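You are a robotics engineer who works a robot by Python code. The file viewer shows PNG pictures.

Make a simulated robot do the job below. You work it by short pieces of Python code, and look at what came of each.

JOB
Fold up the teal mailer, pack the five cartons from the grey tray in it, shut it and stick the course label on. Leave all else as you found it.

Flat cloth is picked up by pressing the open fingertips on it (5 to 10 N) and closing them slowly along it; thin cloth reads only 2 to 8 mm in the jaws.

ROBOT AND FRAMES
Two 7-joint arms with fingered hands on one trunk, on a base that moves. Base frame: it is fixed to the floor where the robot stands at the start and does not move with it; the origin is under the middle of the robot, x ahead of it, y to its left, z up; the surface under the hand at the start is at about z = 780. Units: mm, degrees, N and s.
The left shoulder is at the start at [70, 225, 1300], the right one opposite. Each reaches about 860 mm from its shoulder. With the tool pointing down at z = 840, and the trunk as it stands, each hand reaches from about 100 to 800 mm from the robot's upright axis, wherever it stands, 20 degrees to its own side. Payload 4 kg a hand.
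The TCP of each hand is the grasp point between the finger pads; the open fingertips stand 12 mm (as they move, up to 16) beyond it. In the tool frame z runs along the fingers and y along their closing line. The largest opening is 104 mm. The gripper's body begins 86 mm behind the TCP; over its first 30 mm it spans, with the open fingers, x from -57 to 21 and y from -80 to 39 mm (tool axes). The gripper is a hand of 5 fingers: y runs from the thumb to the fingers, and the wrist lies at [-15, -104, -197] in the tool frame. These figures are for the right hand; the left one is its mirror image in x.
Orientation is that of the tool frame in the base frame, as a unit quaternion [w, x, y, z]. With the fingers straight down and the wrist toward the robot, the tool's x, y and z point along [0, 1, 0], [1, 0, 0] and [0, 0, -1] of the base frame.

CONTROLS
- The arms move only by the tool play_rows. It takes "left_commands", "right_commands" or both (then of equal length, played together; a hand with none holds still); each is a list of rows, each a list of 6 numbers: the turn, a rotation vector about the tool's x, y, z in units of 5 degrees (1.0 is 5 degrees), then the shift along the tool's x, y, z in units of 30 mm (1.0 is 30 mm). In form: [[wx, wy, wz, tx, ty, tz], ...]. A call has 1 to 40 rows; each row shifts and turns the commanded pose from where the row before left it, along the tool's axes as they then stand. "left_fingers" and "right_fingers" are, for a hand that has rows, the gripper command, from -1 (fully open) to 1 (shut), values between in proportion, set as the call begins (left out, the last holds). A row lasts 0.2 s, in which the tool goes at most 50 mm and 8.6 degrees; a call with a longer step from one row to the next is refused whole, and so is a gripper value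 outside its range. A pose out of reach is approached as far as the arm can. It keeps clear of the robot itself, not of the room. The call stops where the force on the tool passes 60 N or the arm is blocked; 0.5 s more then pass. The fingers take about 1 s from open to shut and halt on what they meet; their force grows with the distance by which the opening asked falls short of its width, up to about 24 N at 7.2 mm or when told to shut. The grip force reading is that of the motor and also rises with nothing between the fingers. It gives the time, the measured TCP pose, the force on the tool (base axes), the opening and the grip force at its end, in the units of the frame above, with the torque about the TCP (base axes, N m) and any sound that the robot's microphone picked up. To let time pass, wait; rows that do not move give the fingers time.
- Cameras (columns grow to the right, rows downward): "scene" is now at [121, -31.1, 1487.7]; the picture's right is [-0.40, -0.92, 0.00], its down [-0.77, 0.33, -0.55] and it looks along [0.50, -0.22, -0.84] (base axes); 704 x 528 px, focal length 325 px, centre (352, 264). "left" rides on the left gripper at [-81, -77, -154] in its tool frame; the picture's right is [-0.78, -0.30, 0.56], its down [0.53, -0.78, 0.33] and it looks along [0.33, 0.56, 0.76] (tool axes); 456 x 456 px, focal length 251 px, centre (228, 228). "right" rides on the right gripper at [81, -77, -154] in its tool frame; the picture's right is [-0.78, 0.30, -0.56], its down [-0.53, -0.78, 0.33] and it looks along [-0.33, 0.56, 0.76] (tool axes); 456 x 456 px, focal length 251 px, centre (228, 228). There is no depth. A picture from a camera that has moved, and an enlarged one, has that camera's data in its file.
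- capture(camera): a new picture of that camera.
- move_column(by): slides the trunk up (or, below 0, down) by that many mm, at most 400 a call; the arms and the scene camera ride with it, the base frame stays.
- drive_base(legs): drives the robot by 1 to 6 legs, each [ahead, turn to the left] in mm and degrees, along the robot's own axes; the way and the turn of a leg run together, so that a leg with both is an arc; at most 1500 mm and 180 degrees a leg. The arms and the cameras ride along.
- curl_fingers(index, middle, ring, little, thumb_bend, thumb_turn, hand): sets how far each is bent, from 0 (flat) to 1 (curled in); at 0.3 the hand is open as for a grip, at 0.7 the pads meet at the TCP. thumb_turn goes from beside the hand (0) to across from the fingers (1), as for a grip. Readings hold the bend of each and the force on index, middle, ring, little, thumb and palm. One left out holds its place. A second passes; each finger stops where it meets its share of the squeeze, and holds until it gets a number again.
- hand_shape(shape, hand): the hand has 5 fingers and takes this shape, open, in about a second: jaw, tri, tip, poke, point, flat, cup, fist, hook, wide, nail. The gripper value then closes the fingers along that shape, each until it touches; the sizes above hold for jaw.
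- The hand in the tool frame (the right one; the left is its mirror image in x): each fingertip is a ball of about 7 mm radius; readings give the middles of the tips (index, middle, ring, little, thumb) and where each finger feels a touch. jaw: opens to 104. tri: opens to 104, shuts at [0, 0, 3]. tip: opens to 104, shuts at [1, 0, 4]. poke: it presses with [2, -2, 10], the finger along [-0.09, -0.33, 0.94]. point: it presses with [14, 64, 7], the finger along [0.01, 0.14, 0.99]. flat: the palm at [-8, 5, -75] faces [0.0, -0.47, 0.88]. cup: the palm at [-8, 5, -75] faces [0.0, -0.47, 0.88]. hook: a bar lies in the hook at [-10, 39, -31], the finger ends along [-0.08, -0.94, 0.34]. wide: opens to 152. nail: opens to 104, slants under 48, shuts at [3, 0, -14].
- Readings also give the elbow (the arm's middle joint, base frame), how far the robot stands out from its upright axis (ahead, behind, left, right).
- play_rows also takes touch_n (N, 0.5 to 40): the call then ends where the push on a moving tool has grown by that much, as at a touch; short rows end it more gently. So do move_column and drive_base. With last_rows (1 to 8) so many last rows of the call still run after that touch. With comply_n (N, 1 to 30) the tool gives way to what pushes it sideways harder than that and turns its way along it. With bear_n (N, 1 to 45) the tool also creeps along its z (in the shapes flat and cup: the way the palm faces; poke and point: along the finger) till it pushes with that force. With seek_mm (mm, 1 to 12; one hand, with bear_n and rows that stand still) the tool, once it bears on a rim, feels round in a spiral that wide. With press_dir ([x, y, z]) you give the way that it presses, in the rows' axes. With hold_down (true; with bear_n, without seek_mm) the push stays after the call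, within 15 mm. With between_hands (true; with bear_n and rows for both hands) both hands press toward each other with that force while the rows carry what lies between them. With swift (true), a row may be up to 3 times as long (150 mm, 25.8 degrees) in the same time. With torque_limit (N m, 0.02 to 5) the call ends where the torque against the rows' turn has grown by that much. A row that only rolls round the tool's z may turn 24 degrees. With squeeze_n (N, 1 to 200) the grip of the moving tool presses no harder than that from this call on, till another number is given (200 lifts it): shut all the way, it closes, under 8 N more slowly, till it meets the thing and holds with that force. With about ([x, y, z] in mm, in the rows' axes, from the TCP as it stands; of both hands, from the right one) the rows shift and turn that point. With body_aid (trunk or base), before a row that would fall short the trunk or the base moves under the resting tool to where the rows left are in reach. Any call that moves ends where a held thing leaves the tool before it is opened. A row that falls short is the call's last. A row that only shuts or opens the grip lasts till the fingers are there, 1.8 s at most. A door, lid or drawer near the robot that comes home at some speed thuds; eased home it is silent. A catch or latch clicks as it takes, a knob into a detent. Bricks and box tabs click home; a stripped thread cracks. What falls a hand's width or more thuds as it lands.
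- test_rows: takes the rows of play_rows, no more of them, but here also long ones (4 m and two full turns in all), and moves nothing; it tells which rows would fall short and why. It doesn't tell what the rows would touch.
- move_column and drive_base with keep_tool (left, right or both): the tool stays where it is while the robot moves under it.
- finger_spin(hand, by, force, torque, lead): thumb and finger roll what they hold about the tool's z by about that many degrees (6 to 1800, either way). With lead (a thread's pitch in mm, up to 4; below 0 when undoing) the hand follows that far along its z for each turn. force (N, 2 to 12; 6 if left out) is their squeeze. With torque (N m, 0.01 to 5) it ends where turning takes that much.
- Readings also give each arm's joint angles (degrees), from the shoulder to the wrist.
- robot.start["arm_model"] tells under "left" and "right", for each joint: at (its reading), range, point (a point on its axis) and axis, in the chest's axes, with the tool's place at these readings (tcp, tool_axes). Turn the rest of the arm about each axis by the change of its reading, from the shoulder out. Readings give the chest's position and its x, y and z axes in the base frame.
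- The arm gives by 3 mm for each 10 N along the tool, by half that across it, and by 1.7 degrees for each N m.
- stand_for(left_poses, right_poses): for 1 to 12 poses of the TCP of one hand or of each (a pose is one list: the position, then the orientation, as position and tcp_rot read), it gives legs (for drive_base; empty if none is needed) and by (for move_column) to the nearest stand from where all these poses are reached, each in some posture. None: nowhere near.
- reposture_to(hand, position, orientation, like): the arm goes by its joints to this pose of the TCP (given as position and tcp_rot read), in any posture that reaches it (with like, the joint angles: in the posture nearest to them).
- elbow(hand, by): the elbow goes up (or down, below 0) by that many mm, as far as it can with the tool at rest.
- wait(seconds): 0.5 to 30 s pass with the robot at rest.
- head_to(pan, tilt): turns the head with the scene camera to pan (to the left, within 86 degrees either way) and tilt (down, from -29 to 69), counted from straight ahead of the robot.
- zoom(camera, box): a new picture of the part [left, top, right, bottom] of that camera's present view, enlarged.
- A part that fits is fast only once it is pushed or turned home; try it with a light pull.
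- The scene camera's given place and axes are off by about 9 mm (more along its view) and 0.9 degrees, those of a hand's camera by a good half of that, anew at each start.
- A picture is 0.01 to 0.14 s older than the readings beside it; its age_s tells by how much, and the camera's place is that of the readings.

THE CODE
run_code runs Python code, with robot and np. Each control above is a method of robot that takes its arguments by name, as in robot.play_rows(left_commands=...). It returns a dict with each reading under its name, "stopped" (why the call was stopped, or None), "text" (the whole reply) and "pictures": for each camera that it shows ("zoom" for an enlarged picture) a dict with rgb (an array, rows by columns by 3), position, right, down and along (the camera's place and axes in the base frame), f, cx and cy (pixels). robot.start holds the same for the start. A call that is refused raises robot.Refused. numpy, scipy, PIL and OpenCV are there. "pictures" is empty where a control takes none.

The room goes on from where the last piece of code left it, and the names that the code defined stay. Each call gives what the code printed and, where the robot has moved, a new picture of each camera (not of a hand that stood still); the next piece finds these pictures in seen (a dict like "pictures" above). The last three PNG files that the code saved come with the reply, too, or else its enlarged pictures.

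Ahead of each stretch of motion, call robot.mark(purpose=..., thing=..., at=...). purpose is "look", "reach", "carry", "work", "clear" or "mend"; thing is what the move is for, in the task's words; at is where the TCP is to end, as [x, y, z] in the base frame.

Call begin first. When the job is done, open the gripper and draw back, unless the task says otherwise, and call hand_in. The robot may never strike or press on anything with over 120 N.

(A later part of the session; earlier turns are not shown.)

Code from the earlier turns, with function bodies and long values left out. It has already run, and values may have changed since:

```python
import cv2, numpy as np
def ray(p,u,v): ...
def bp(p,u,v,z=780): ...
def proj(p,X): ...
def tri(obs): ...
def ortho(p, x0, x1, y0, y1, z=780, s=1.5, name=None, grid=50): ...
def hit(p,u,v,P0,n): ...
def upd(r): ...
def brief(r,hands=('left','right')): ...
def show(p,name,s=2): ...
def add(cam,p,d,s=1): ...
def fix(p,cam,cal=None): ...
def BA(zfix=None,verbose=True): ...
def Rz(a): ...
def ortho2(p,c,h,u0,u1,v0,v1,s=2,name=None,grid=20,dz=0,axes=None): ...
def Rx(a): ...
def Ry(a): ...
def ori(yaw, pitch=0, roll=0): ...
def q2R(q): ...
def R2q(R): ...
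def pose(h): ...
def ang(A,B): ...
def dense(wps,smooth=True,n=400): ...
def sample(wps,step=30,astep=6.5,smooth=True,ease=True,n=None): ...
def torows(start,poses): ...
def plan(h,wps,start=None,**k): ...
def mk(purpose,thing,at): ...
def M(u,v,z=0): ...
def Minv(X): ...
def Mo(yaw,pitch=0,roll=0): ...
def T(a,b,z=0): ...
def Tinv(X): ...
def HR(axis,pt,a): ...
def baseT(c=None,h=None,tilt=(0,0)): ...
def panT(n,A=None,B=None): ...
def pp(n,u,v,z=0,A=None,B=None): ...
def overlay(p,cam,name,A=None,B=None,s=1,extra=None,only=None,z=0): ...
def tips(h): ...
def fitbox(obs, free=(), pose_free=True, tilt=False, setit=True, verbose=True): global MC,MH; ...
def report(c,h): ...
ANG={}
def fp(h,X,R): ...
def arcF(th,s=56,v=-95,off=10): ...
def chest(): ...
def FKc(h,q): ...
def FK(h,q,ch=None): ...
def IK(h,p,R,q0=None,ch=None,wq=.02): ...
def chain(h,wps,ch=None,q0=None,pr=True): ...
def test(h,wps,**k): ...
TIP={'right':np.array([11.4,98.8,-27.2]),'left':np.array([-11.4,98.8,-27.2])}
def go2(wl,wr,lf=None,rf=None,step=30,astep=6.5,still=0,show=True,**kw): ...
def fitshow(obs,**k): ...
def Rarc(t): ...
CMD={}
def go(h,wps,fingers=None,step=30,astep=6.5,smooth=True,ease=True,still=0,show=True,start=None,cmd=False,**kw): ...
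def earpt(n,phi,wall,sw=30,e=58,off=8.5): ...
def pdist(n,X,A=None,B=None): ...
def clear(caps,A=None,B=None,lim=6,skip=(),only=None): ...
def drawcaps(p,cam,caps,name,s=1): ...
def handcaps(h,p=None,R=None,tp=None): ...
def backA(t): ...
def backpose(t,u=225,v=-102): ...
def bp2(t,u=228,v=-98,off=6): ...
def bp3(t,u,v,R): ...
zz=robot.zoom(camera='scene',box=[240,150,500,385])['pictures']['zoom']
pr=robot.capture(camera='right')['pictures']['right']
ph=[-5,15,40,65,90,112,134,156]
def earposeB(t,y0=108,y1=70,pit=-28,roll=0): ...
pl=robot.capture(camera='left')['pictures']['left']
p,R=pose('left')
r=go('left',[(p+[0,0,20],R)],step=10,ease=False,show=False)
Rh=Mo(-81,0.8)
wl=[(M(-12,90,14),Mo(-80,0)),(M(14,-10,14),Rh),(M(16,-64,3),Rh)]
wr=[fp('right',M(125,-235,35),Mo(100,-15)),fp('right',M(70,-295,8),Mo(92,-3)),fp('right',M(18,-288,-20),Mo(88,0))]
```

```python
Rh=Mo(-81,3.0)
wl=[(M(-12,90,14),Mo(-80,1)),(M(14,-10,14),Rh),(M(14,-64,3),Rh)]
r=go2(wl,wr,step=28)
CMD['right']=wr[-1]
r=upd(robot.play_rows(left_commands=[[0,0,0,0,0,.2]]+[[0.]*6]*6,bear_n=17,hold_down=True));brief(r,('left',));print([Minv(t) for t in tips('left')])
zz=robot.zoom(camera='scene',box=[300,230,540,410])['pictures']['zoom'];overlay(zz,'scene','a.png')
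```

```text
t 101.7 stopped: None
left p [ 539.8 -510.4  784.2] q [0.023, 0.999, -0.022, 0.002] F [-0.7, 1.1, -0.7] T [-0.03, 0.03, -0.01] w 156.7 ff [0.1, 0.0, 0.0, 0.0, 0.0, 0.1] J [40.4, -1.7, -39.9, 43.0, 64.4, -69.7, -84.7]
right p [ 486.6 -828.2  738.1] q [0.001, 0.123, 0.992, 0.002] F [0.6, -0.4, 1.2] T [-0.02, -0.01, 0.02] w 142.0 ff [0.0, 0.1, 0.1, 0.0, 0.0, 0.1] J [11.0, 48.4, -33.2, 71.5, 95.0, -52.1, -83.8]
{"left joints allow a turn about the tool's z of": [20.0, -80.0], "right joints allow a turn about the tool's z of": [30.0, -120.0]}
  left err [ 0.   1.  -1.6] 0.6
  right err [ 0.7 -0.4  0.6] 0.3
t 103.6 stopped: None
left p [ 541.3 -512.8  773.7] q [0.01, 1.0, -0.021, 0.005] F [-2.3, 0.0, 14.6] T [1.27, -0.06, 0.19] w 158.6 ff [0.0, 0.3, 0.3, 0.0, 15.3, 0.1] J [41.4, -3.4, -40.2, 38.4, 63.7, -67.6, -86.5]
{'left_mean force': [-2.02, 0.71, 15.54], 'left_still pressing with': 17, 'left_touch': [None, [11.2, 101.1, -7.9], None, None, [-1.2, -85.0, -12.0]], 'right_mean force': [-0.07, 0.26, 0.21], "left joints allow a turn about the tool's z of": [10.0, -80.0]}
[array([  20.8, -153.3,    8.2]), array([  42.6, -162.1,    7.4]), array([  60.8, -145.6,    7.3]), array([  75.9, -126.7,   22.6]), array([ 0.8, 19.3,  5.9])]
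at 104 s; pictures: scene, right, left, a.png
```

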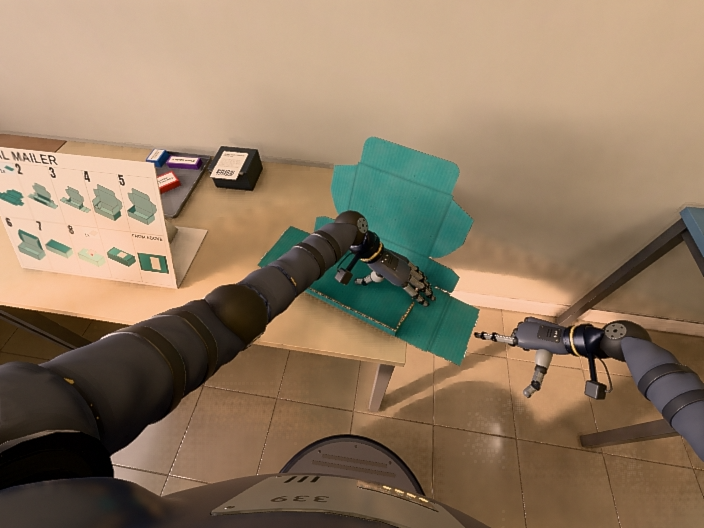

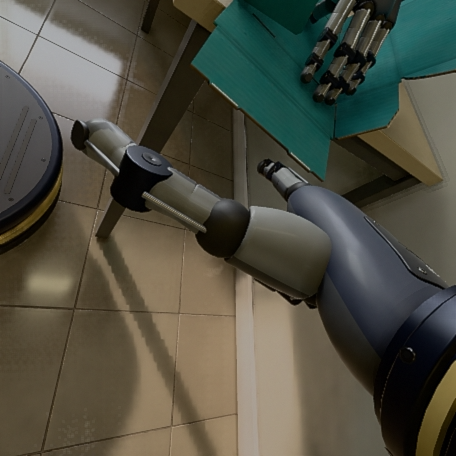

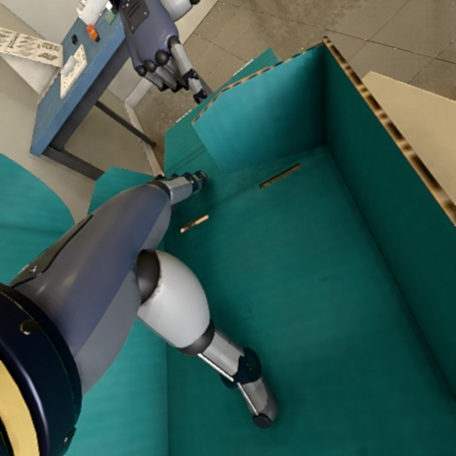

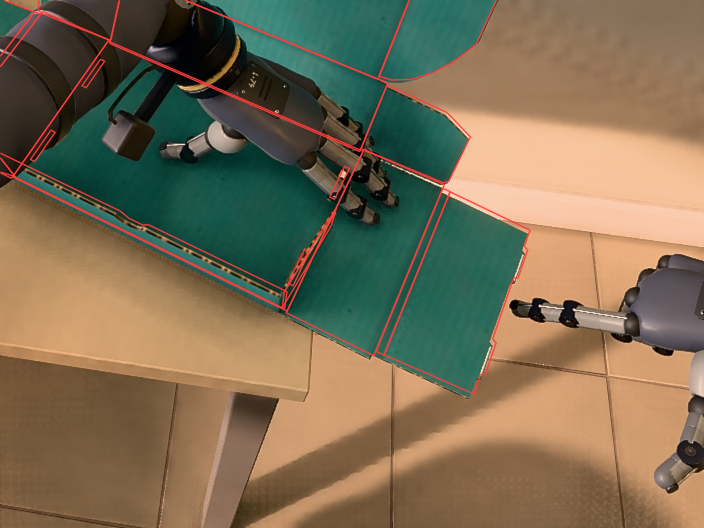

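```python
def preA(b): return dict(ANG,oR=2,sR=b/2,iR=b/2)
def prepose(b): return fp('right',pp('iR',15,-260,-2.7-8.5,preA(b)),Mo(88,np.interp(b,[0,40,140],[0,0,-28])))
bs=[8,25,45,65,85,105,125,142]
for b in bs[-3:]: print(Minv(prepose(b)[0]+prepose(b)[1]@TIP['right']),clear(handcaps('right',*prepose(b)),preA(b)),clear(handcaps('left'),preA(b),only=['iR'],lim=12))
w=[fp('right',M(15,-261,-20),Mo(88,0))]+[prepose(b) for b in bs]
test('right',w)
mk('work','teal mailer right side wall',w[-1][0])
r=go('right',w,step=18,still=3);print(r['right_fingertips'][0],Minv(tips('right')[0]),r['left_finger forces'])
zz=robot.zoom(camera='scene',box=[300,230,540,410])['pictures']['zoom'];overlay(zz,'scene','a.png',A=preA(135))
pr=robot.capture(camera='right')['pictures']['right'];overlay(pr,'right','b.png',s=2,A=preA(135),only=['base','oR','sR','iR','eFR','eBR'])
```

```text
[  15.  -194.    63.2] {'f0d-iR': 3} {}
[  15.  -174.    57.9] {'f0d-iR': 2} {}
[  15.  -159.4   48.4] {'f0d-iR': 2} {}
every row is in reach
t 107.3 stopped: None
right p [ 509.7 -701.9  855.3] q [-0.03, 0.117, 0.964, -0.239] F [-0.2, -2.1, 1.2] T [0.02, 0.04, 0.03] w 143.3 ff [1.5, 0.0, 0.0, 0.1, 0.1, 0.0] J [36.1, 37.9, -51.5, 92.0, 54.9, -82.3, -28.4]
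{'left_mean force': [-0.62, 0.58, 17.5], 'left_still pressing with': 17, 'left_touch': [None, [11.0, 96.4, -6.6], None, None, [-1.2, -84.5, -12.5]], 'right_mean force': [-0.48, -0.85, 1.13], 'right_touch': [[4.6, 103.9, -24.4], None, None, None, None], "right joints allow a turn about the tool's z of": [150.0, -150.0]}
 rows 16 err [ 0.3 -0.   1.2] 0.2
[8.9, 95.8, -24.7] [  18.3 -160.1   49.6] [0.1, 4.4, 0.0, 0.0, 13.4, 0.0]
at 108 s; pictures: scene, right, a.png, b.png
```

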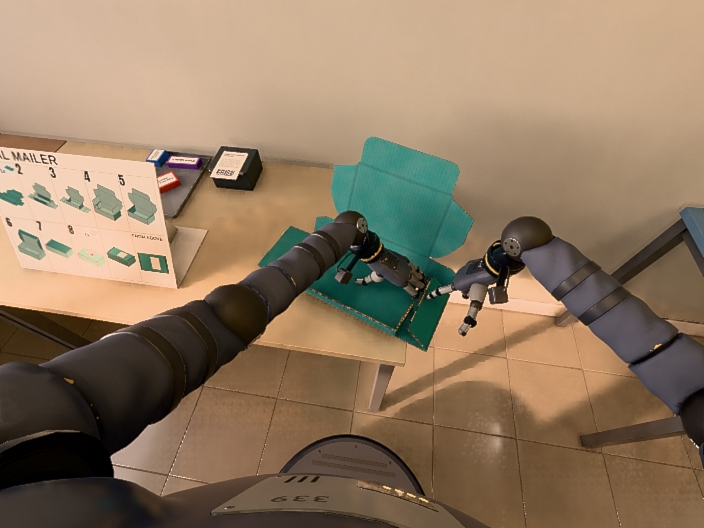

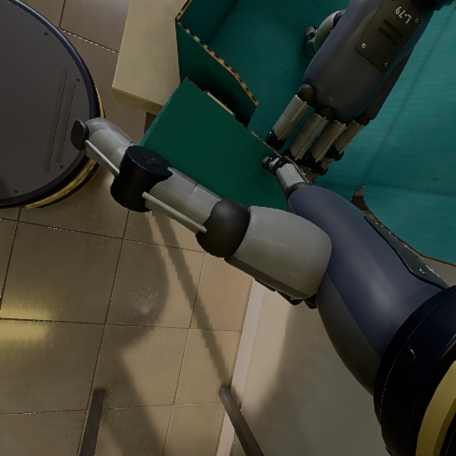

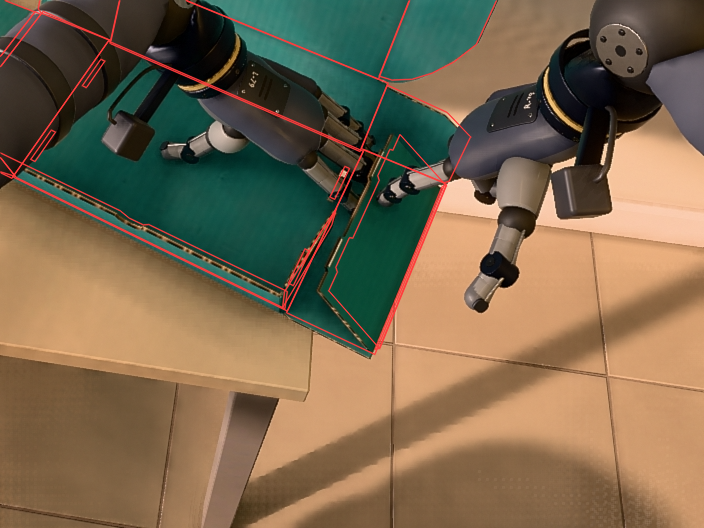

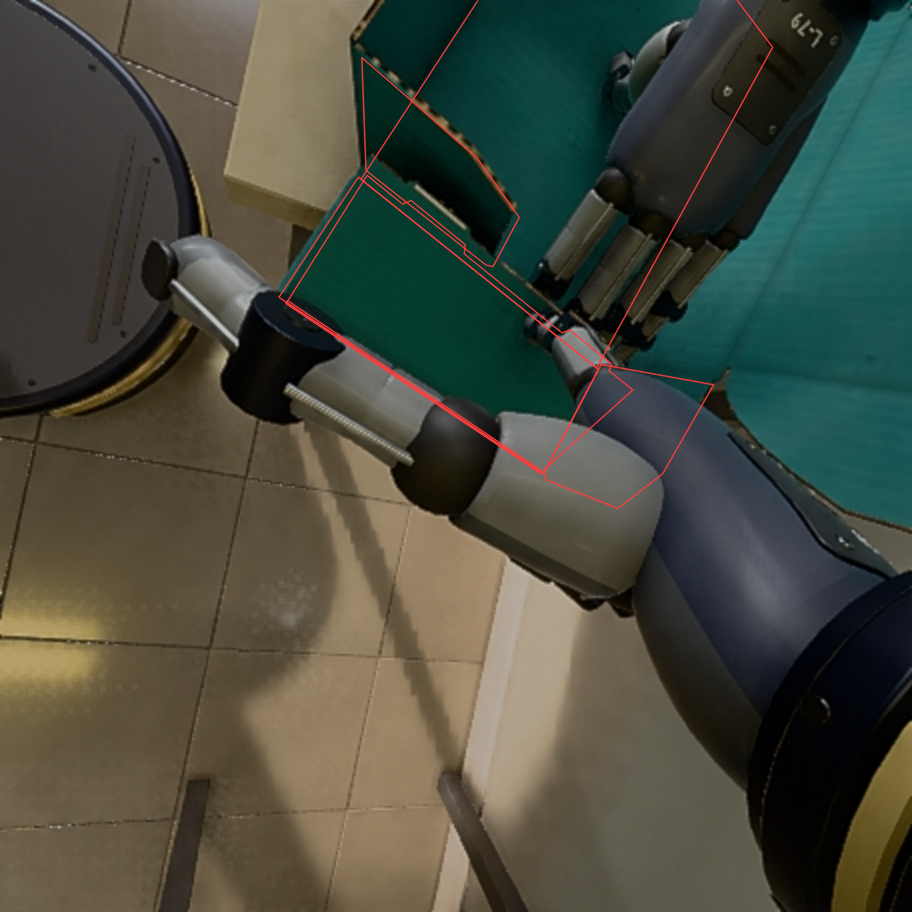

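```python
A=dict(ANG,oR=3,sR=35,iR=35)
w=[prepose(b) for b in(120,95,72)]+[fp('right',M(45,-262,52),Mo(94,-16)),fp('right',M(105,-235,40),Mo(104,-28)),fp('right',M(122,-172,26),Mo(108,-38))]
print([clear(handcaps('right',*x),A) for x in sample([w[2]]+w[3:],step=15)]);chain('right',w[-2:]);test('right',w)
mk('reach','teal mailer right back ear',w[-1][0])
r=go('right',w,step=26,cmd=True)
p,R=pose('left')
mk('reach','teal mailer',M(-6,72,-8))
r=go('left',[(p+[0,0,20],R)],step=10,ease=False,show=False);print(r['stopped'],r['left_position'],r['left_wrist_force'])
Rh=Mo(-80,0.8)
r=go('left',[(M(8,-20,12),Rh),(M(-8,72,3),Rh)],step=28)
r=upd(robot.play_rows(left_commands=[[0,0,0,0,0,.2]]+[[0.]*6]*6,bear_n=26,hold_down=True));brief(r,('left',));print([Minv(t) for t in tips('left')])
zz=robot.zoom(camera='scene',box=[300,200,540,380])['pictures']['zoom'];overlay(zz,'scene','a.png',A=A)
pr=robot.capture(camera='right')['pictures']['right'];overlay(pr,'right','b.png',s=2,A=A)
```

```text
[{}, {}, {}, {}, {}, {}, {}, {}, {}, {}, {}, {}, {}, {}, {}, {}]
q [ 45.  36. -50.  64.  63. -80. -68.] e 0.0 elb [ 341. -912. 1117.] wr [ 624. -793. 1069.]
q [ 54.  22. -58.  50.  53. -82. -66.] e 0.0 elb [ 384. -828. 1127.] wr [ 655. -689. 1068.]
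every row is in reach
t 111.6 stopped: None
right p [ 643.6 -729.8  849.1] q [0.018, -0.052, 0.944, -0.327] F [0.1, 0.1, -0.6] T [0.0, -0.01, -0.03] w 142.2 ff [0.1, 0.0, 0.1, 0.0, 0.1, 0.0] J [54.4, 21.9, -58.1, 50.7, 53.4, -81.8, -65.5]
{'left_still pressing with': 17, 'left_touch': [None, [11.3, 95.2, -5.8], None, None, [-0.8, -85.5, -12.0]], "right joints allow a turn about the tool's z of": [170.0, -20.0]}
 rows 13 err [-1.1 -0.7  0.9] 0.3
stopped in row 3 (left hand): the held thing left the tool; the commanded pose is now the measured one [539.5, -510.1, 783.1] [0.0, -0.2, 0.3]
t 114.6 stopped: None
left p [ 545.8 -373.5  786.1] q [0.009, 1.0, -0.018, 0.001] F [-0.4, 0.9, -0.1] T [-0.01, -0.02, 0.01] w 157.3 ff [0.0, 0.0, 0.0, 0.0, 0.0, 0.1] J [41.8, 10.7, -37.7, 44.0, 71.1, -76.0, -92.9]
{"left joints allow a turn about the tool's z of": [20.0, -120.0]}
 rows 7 err [-0.6  0.3  0.3] 0.3
t 116.2 stopped: None
left p [ 547.6 -376.9  772.7] q [0.013, 1.0, -0.02, 0.007] F [-4.7, 3.5, 25.7] T [-0.15, -0.14, -0.05] w 158.6 ff [0.1, 12.4, 0.0, 0.0, 13.7, 0.0] J [43.0, 8.5, -37.3, 37.5, 71.4, -74.0, -97.6]
{'left_mean force': [-3.3, 2.37, 19.87], 'left_still pressing with': 26, 'left_touch': [None, [9.6, 98.5, -7.0], None, None, [-1.2, -85.4, -11.7]], 'right_mean force': [-0.12, 0.16, -0.01], "left joints allow a turn about the tool's z of": [10.0, -110.0]}
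[array([ -1.1, -18.9,   7.7]), array([ 19.8, -24.9,   3.2]), array([ 38.9, -11.2,   7. ]), array([53.9,  7.8, 22.2]), array([-22.2, 153.2,   4.5])]
at 116 s; pictures: scene, right, left, a.png, b.png
```

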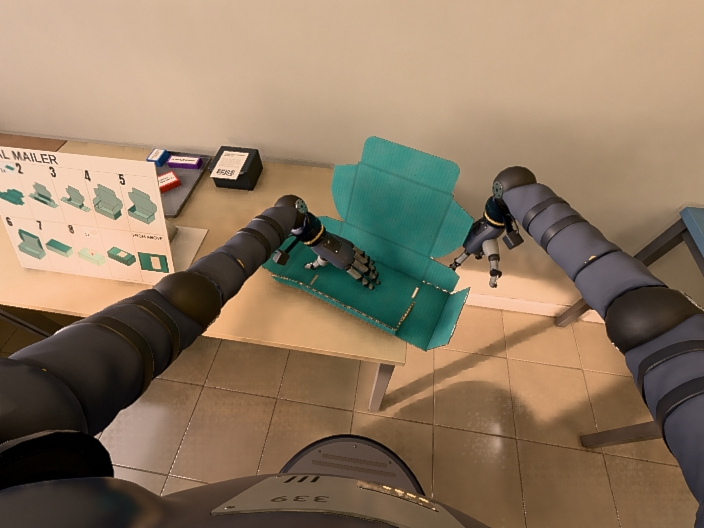

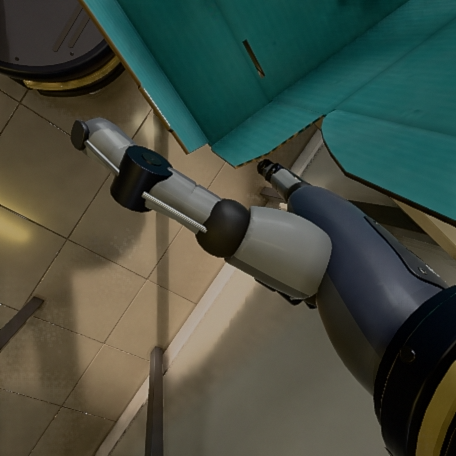

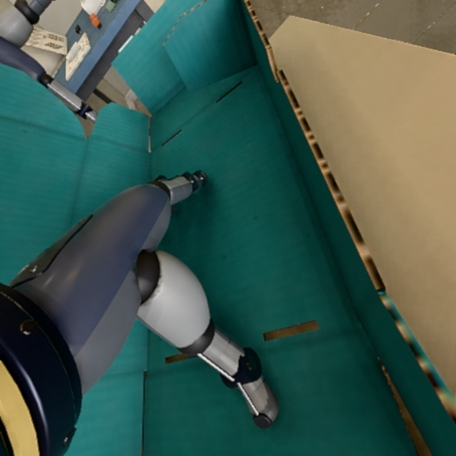

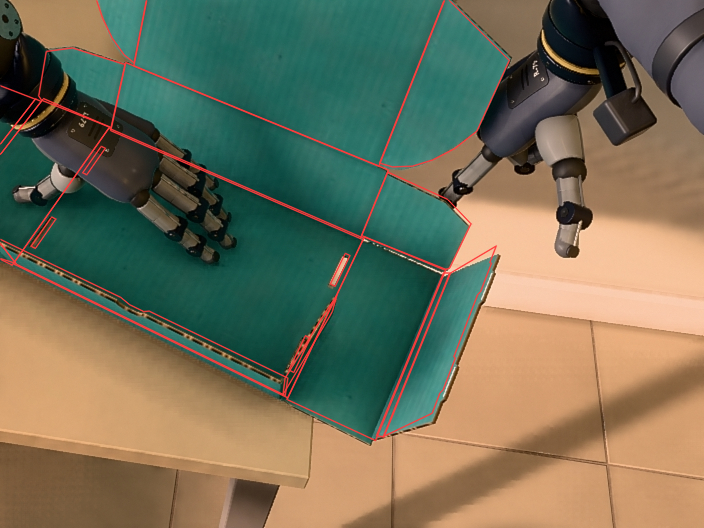

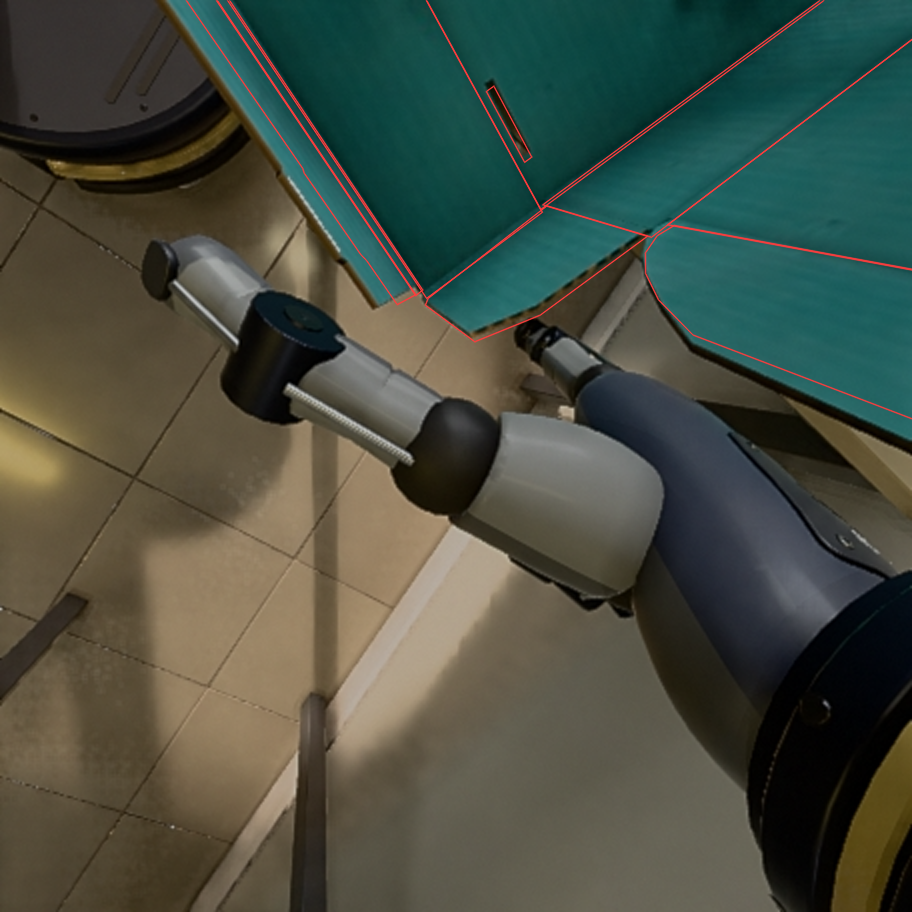

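```python
ANG.update(oR=1,sR=32,iR=32)
ph=[-3,15,40,65,90,112,134,157]
def earposeB(t):
    wl=np.interp(t,[0,40,90,150],[66,72,68,62])
    X=earpt('eBR',t,wl,sw=np.interp(t,[0,90],[28,18]),e=np.interp(t,[0,90],[52,56]))
    return fp('right',X,Mo(np.interp(t,[0,157],[108,64]),np.interp(t,[0,40,157],[-36,-32,-28]))),dict(ANG,B=wl,eBR=t)
for t in ph:
    w,A=earposeB(t);print('  ',t,Minv(w[0]+w[1]@TIP['right']),clear(handcaps('right',*w),A,lim=8))
w=[earposeB(t)[0] for t in ph];test('right',w)
```

```text
-3 [ 104.4 -173.9   19.2] {'f0p-eBR': 0, 'f0m-eBR': -7, 'f0d-eBR': -3}
   15 [  87.5 -175.9   24.7] {'f0p-eBR': 2, 'f0m-eBR': -2, 'f0d-eBR': 0}
   40 [  63.1 -170.1   29.4] {'f0m-eBR': 4, 'f0d-eBR': 1}
   65 [  45.8 -154.7   33.8] {'f0m-eBR': 7, 'f0d-eBR': 1, 'f1p-iR': 2, 'f1m-iR': 3}
   90 [  36.3 -132.4   36.4] {'f0d-eBR': 1}
   112 [  38.1 -110.7   37.9] {'f0d-eBR': 1}
   134 [ 47.3 -90.7  35.8] {'f0d-eBR': 1}
   157 [ 62.6 -74.8  29.1] {'f0d-eBR': 1}
every row is in reach
at 116 s; pictures: scene
```

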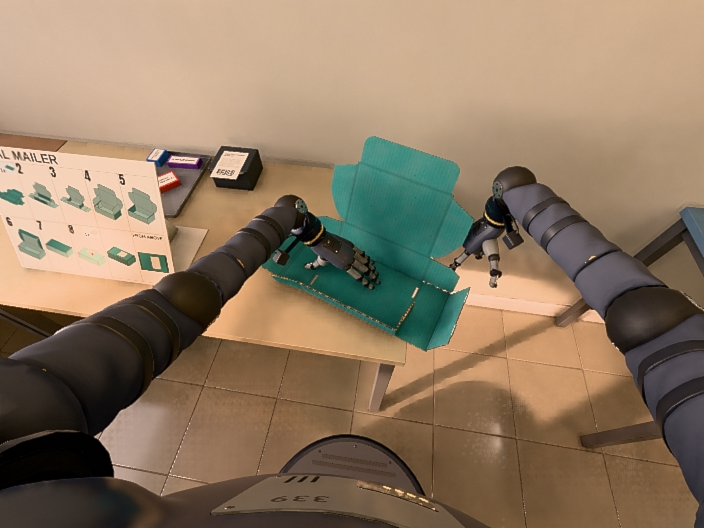

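```python
def earposeB(t):
    wl=np.interp(t,[0,40,90,150],[66,72,68,62])
    X=earpt('eBR',t,wl,sw=np.interp(t,[0,90],[28,18]),e=np.interp(t,[0,90],[52,56]))
    return fp('right',X,Mo(np.interp(t,[0,157],[108,64]),np.interp(t,[0,70,157],[-38,-40,-30]))),dict(ANG,B=wl,eBR=t)
w=[earposeB(t)[0] for t in ph]
print([clear(handcaps('right',*earposeB(t)[0]),earposeB(t)[1],lim=4) for t in ph[2:]])
mk('work','teal mailer right back ear',w[-1][0])
r=go('right',w,step=20,still=1);print(r['right_fingertips'][0],Minv(tips('right')[0]),r['left_finger forces'])
pl=robot.capture(camera='left')['pictures']['left'];overlay(pl,'left','b.png',s=2,A=earposeB(155)[1])
```

```text
[{'f0m-eBR': 2, 'f0d-eBR': 1}, {'f0d-eBR': 1, 'palm-dR': 0}, {'f0d-eBR': 1}, {'f0d-eBR': 1}, {'f0d-eBR': 1}, {'f0d-eBR': 1}]
t 119.3 stopped: None
right p [ 533.9 -617.1  840.8] q [-0.084, 0.316, 0.914, -0.241] F [-0.4, -2.2, 0.5] T [0.2, -0.1, -0.13] w 142.5 ff [0.6, 0.0, 0.7, 0.0, 0.0, 1.9] J [39.0, 22.2, -50.2, 79.2, 43.0, -85.1, -4.7]
{'left_still pressing with': 26, 'left_touch': [None, [9.9, 96.6, -7.5], None, None, [-1.6, -85.1, -12.3]], 'right_touch': [[5.9, 102.1, -20.4], None, [-26.0, 33.6, -83.5], None, None], "right joints allow a turn about the tool's z of": [90.0, -70.0]}
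 rows 13 err [-1.6 -1.9  2.6] 0.5
[10.4, 93.6, -22.1] [ 61.5 -81.2  31. ] [0.0, 12.0, 0.1, 0.0, 12.9, 0.1]
at 119 s; pictures: scene, right, b.png
```

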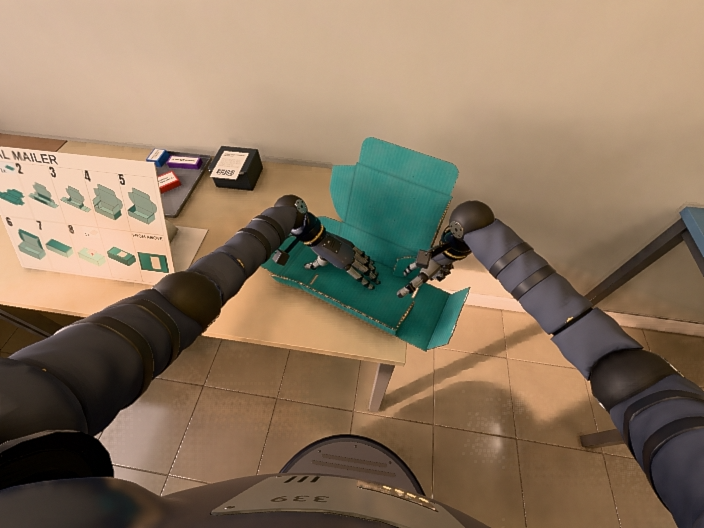

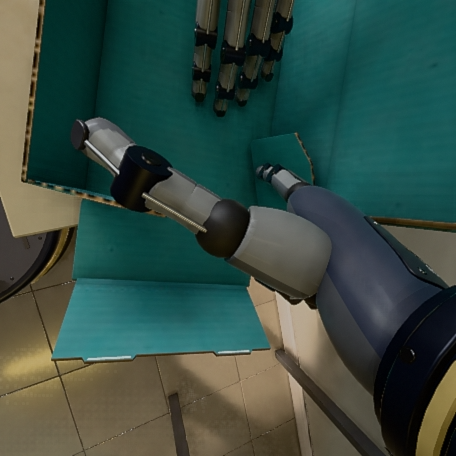

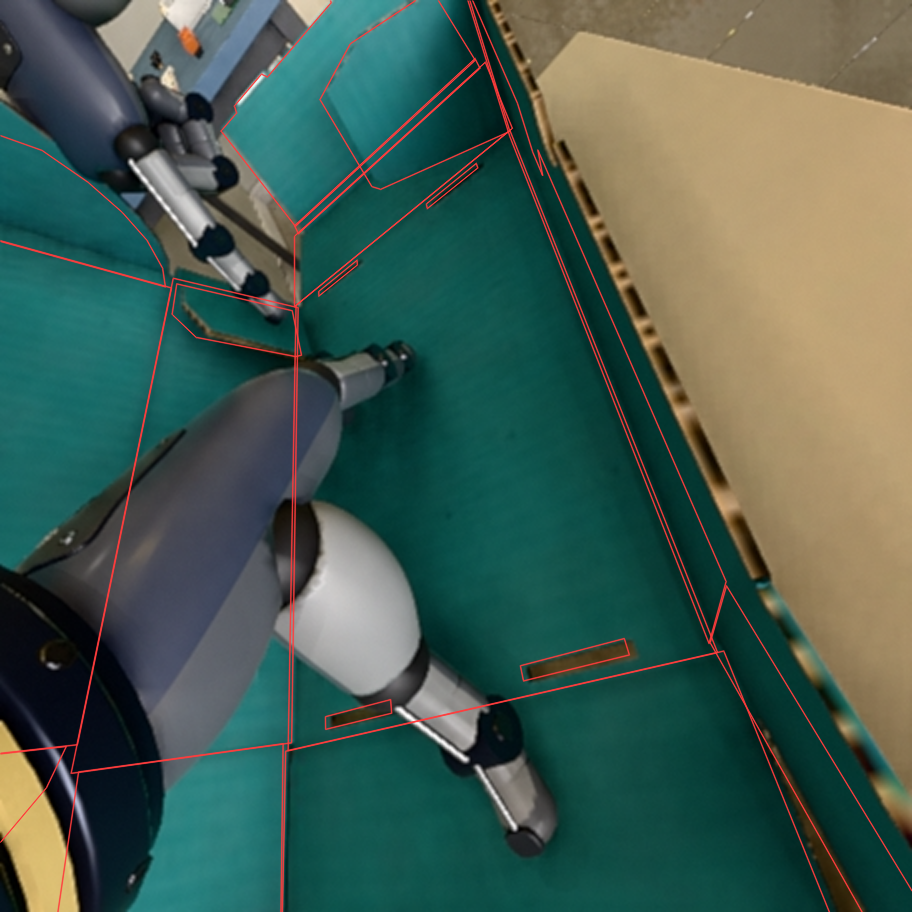

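```python
A=dict(ANG,eBR=80,dR=22)
w=[fp('right',M(42,-95,38),Mo(66,-32)),fp('right',M(27,-125,48),Mo(70,-34)),fp('right',M(15,-160,70),Mo(76,-32)),fp('right',M(5,-215,100),Mo(82,-22)),fp('right',M(0,-262,75),Mo(86,-8)),fp('right',M(0,-250,5),Mo(88,0)),fp('right',M(0,-215,-22),Mo(88,0))]
print([clear(handcaps('right',*x),A,lim=4) for x in sample([pose('right')]+w,step=15)]);test('right',w)
mk('reach','teal mailer right side wall',w[-1][0])
r=go('right',w,step=26,cmd=True,still=1)
zz=robot.zoom(camera='scene',box=[300,200,540,380])['pictures']['zoom'];overlay(zz,'scene','a.png',A=A)
pr=robot.capture(camera='right')['pictures']['right'];overlay(pr,'right','b.png',s=2,A=A)
pl=robot.capture(camera='left')['pictures']['left'];overlay(pl,'left','c.png',s=2,A=A)
```

```text
[{'f1p-eBR': 2}, {}, {'f0p-eBR': 2, 'f0m-eBR': 4}, {'f0p-eBR': 1, 'f0m-eBR': -3, 'f0d-eBR': 0}, {'f0m-eBR': -2, 'f0d-eBR': -8}, {'f0d-eBR': 1}, {}, {}, {}, {}, {}, {}, {}, {}, {}, {}, {}, {}, {}, {}, {}, {}, {}, {}, {}, {}]
every row is in reach
t 120.8 stopped: stopped in row 4 (right hand): the held thing left the tool; the commanded pose is now the measured one
right p [ 508.  -645.1  859.1] q [-0.081, 0.279, 0.918, -0.27] F [0.1, -1.2, 0.0] T [0.0, -0.05, 0.0] w 142.7 ff [0.3, 0.0, 0.0, 0.0, 0.0, 0.0] J [37.5, 27.1, -50.3, 87.8, 45.0, -90.6, -5.7]
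{'left_still pressing with': 26, 'left_touch': [None, [9.9, 97.9, -6.8], None, None, [-2.3, -84.6, -11.7]], 'right_touch': [[7.5, 106.7, -28.4], None, None, None, None], "right joints allow a turn about the tool's z of": [70.0, -90.0], 'stopped in row 4 (right hand)': 'the held thing left the tool; the commanded pose is now the measured one'}
 rows 17 err [ 24.7 107.5 123.6] 38.2
at 121 s; pictures: scene, right, a.png, b.png, c.png
```

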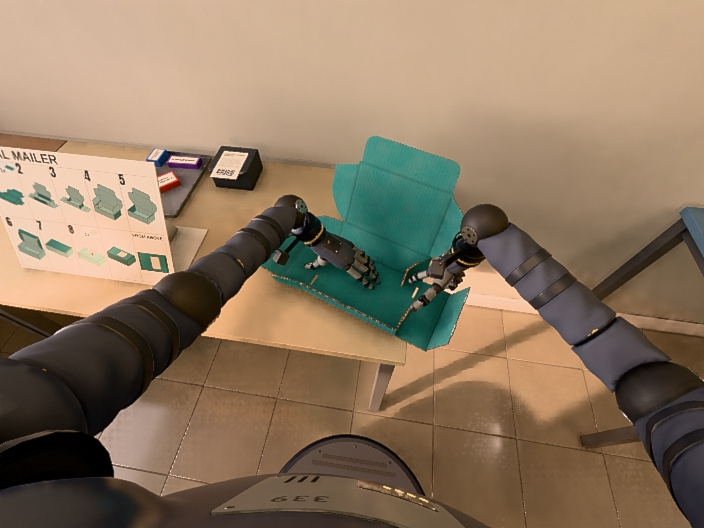

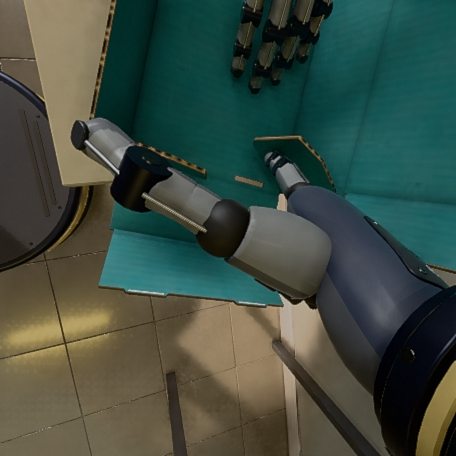

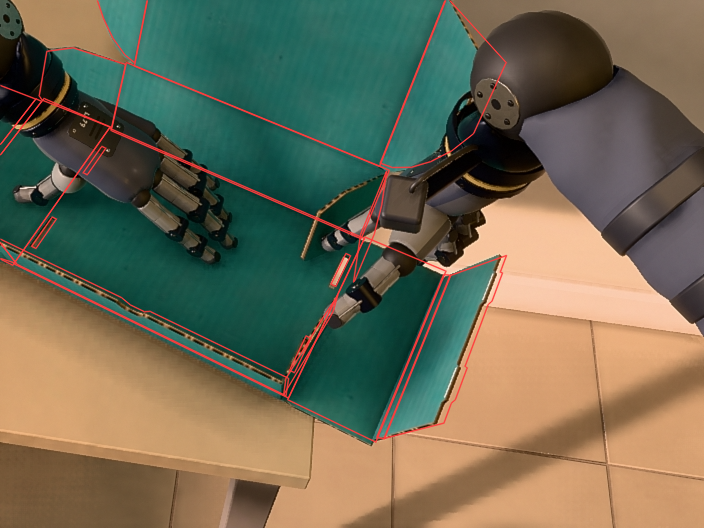

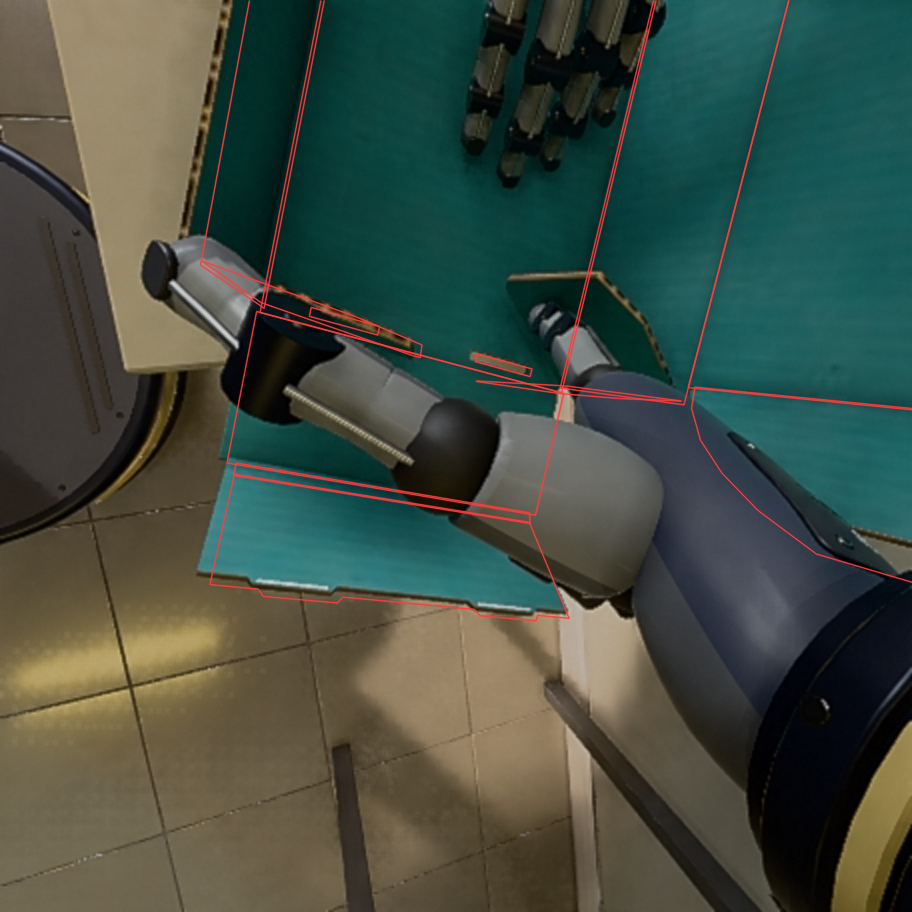

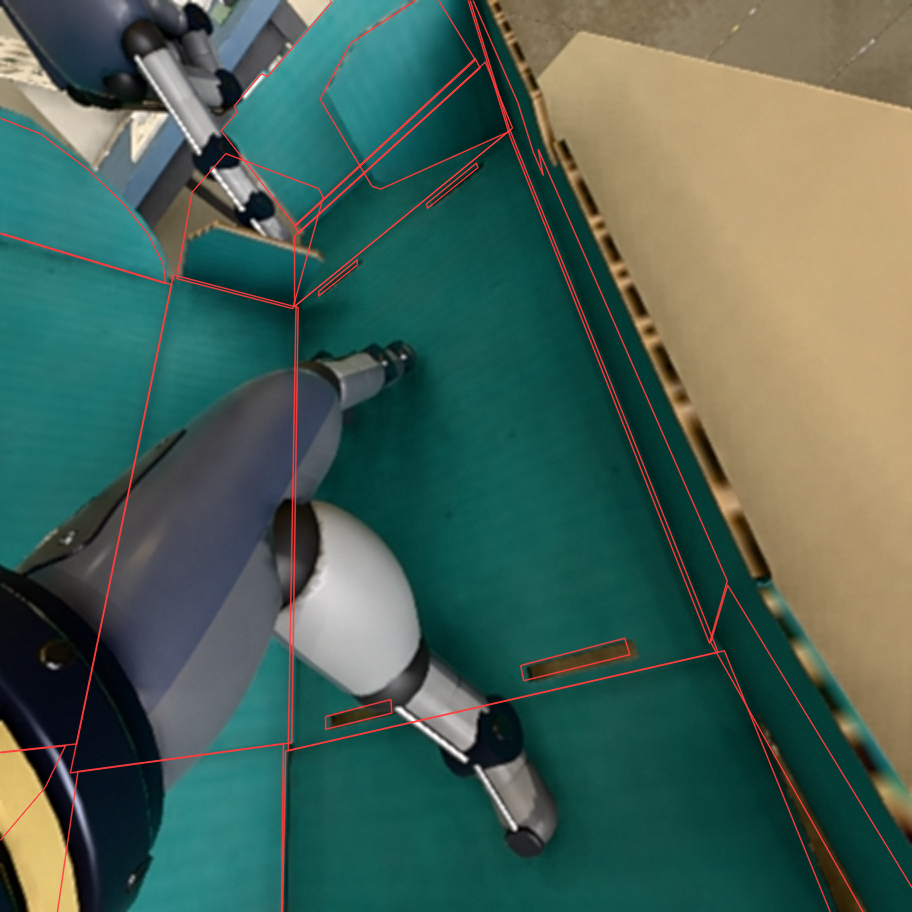

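```python
w=w[1:];w[0]=fp('right',M(28,-130,48),Mo(72,-34))
r=go('right',w,step=26,still=1)
A=dict(ANG,eBR=80,dR=26,F=70,oR=3)
zz=robot.zoom(camera='scene',box=[300,200,540,380])['pictures']['zoom'];overlay(zz,'scene','a.png',A=A)
pr=robot.capture(camera='right')['pictures']['right'];overlay(pr,'right','b.png',s=2,A=A)
pl=robot.capture(camera='left')['pictures']['left'];overlay(pl,'left','c.png',s=2,A=A)
```

```text
t 124.5 stopped: None
right p [ 482.3 -751.9  733.9] q [-0.002, 0.12, 0.993, 0.002] F [0.7, 0.6, 0.2] T [-0.01, -0.02, 0.0] w 141.6 ff [0.0, 0.1, 0.1, 0.0, 0.1, 0.1] J [12.0, 42.2, -34.9, 76.8, 83.2, -50.6, -71.8]
{'left_still pressing with': 26, 'left_touch': [None, [11.1, 98.5, -7.1], None, None, [-1.3, -84.3, -11.3]], "right joints allow a turn about the tool's z of": [120.0, -140.0]}
 rows 15 err [-1.   0.7 -1.6] 0.4
at 124 s; pictures: scene, right, a.png, b.png, c.png
```

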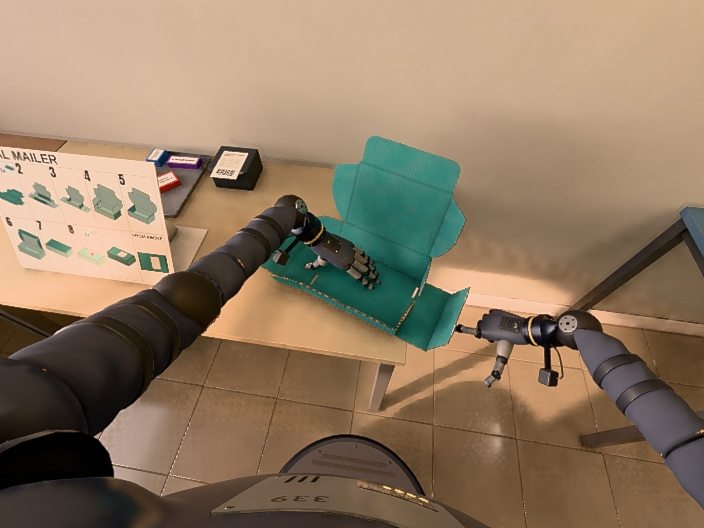

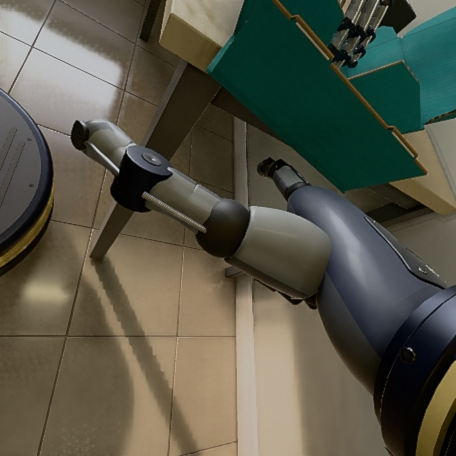

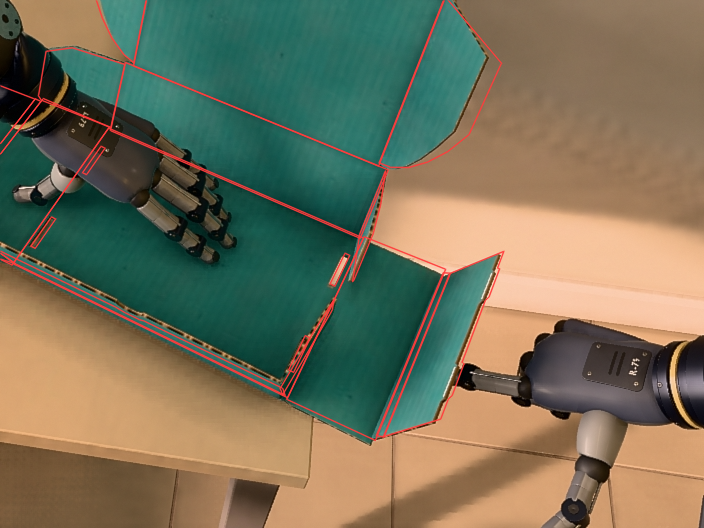

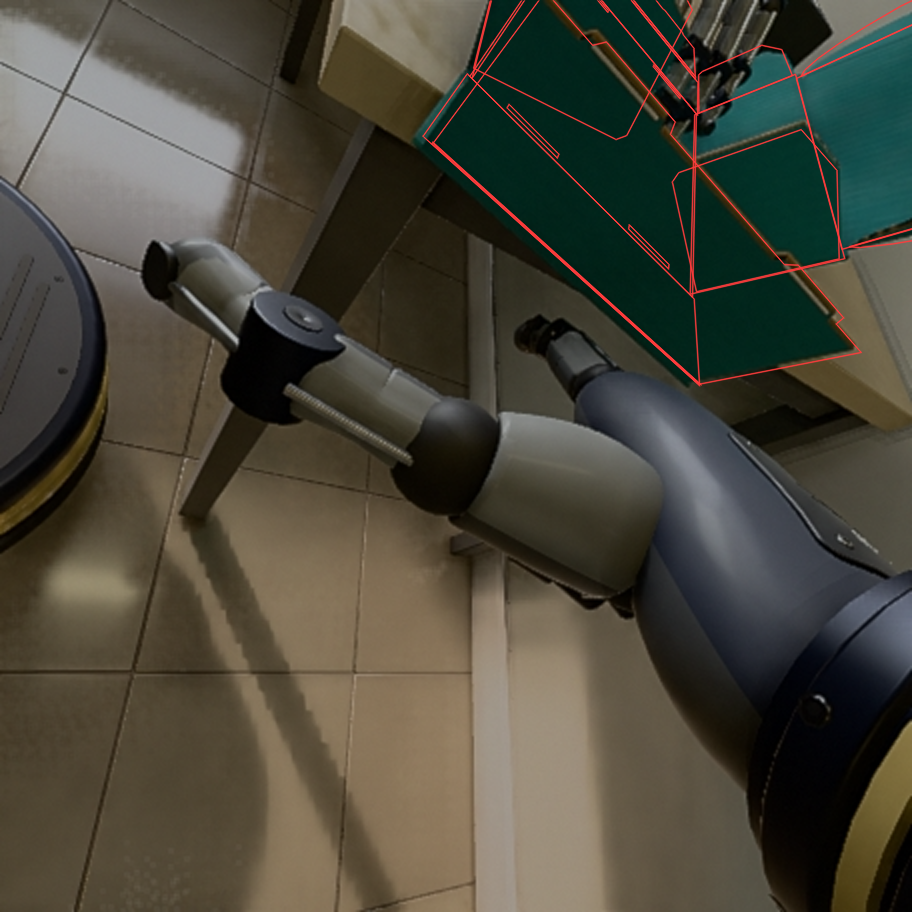

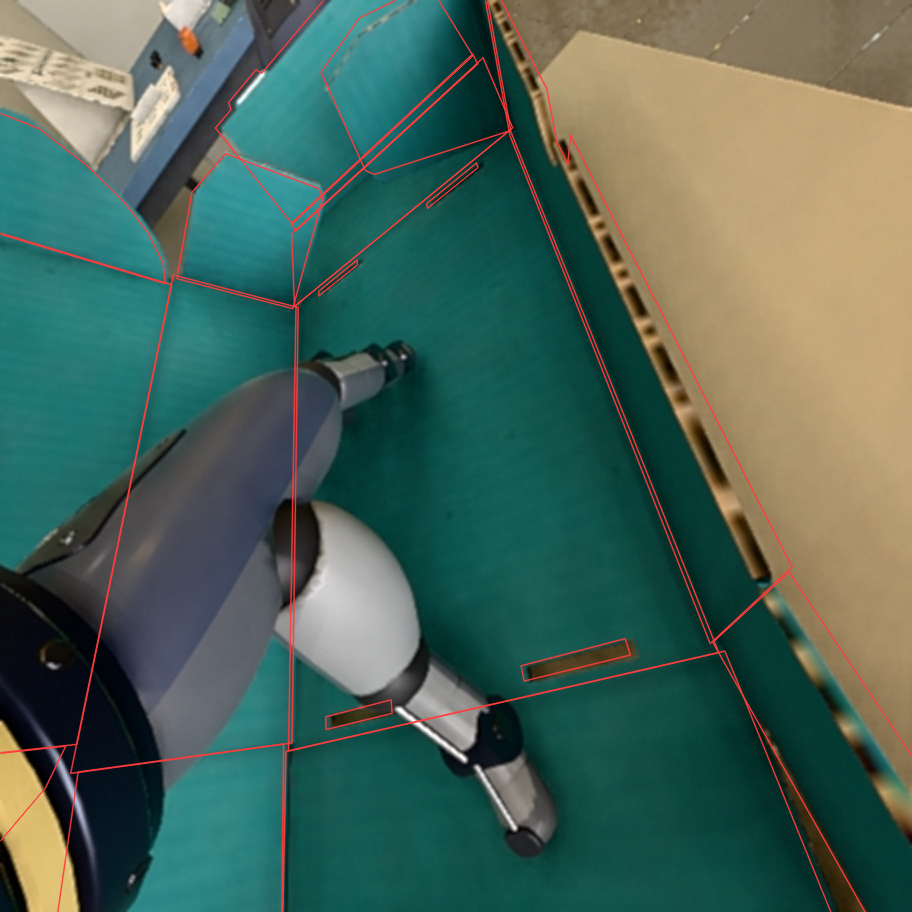

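```python
ANG.update(eBR=80,dR=38,F=73,oR=2,sR=32,iR=32)
def outpose(a,s=58): return fp('right',pp('oR',0,-125.5-s,-2.7-8.5,dict(ANG,oR=a)),Mo(88,0))
w=[fp('right',M(0,-186,-21),Mo(88,0))]+[outpose(a) for a in(8,25,42,60,78,94)]
print(clear(handcaps('right',*w[-1]),dict(ANG,oR=92,B=80)),clear(handcaps('left'),dict(ANG,oR=92),only=['iR'],lim=30))
mk('work','teal mailer right side wall',w[-1][0])
r=go('right',w,step=14,still=3);print(r['right_fingertips'][0],Minv(tips('right')[0]),r['left_finger forces'])
A=dict(ANG,oR=90)
zz=robot.zoom(camera='scene',box=[340,220,500,340])['pictures']['zoom'];overlay(zz,'scene','a.png',A=A)
pr=robot.capture(camera='right')['pictures']['right'];overlay(pr,'right','b.png',s=2,A=A)
pl=robot.zoom(camera='left',box=[50,0,300,250])['pictures']['zoom'];overlay(pl,'left','c.png',s=2,A=A)
```

```text
{'f0d-eBR': 6, 'f0d-oR': 0} {}
t 127.6 stopped: None
right p [ 499.8 -671.8  815.6] q [0.004, 0.122, 0.992, -0.002] F [-1.6, -2.9, -1.6] T [-0.05, 0.01, 0.05] w 142.5 ff [3.3, 0.0, 0.1, 0.1, 0.0, 0.1] J [18.8, 40.8, -38.3, 91.6, 69.8, -56.2, -47.7]
{'left_mean force': [-3.67, 3.18, 24.84], 'left_still pressing with': 26, 'left_touch': [None, [11.3, 98.0, -7.1], None, None, [-1.0, -85.3, -11.5]], 'right_mean force': [-1.06, -2.9, -1.4], 'right_touch': [[8.4, 104.9, -24.1], None, None, None, None], "right joints allow a turn about the tool's z of": [140.0, -150.0]}
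 rows 15 err [-0.8 -1.1  0.8] 0.5
[11.8, 96.8, -25.6] [  -0.4 -131.9   58. ] [0.0, 12.0, 0.0, 0.1, 12.9, 0.1]
at 128 s; pictures: scene, right, a.png, b.png, c.png
```

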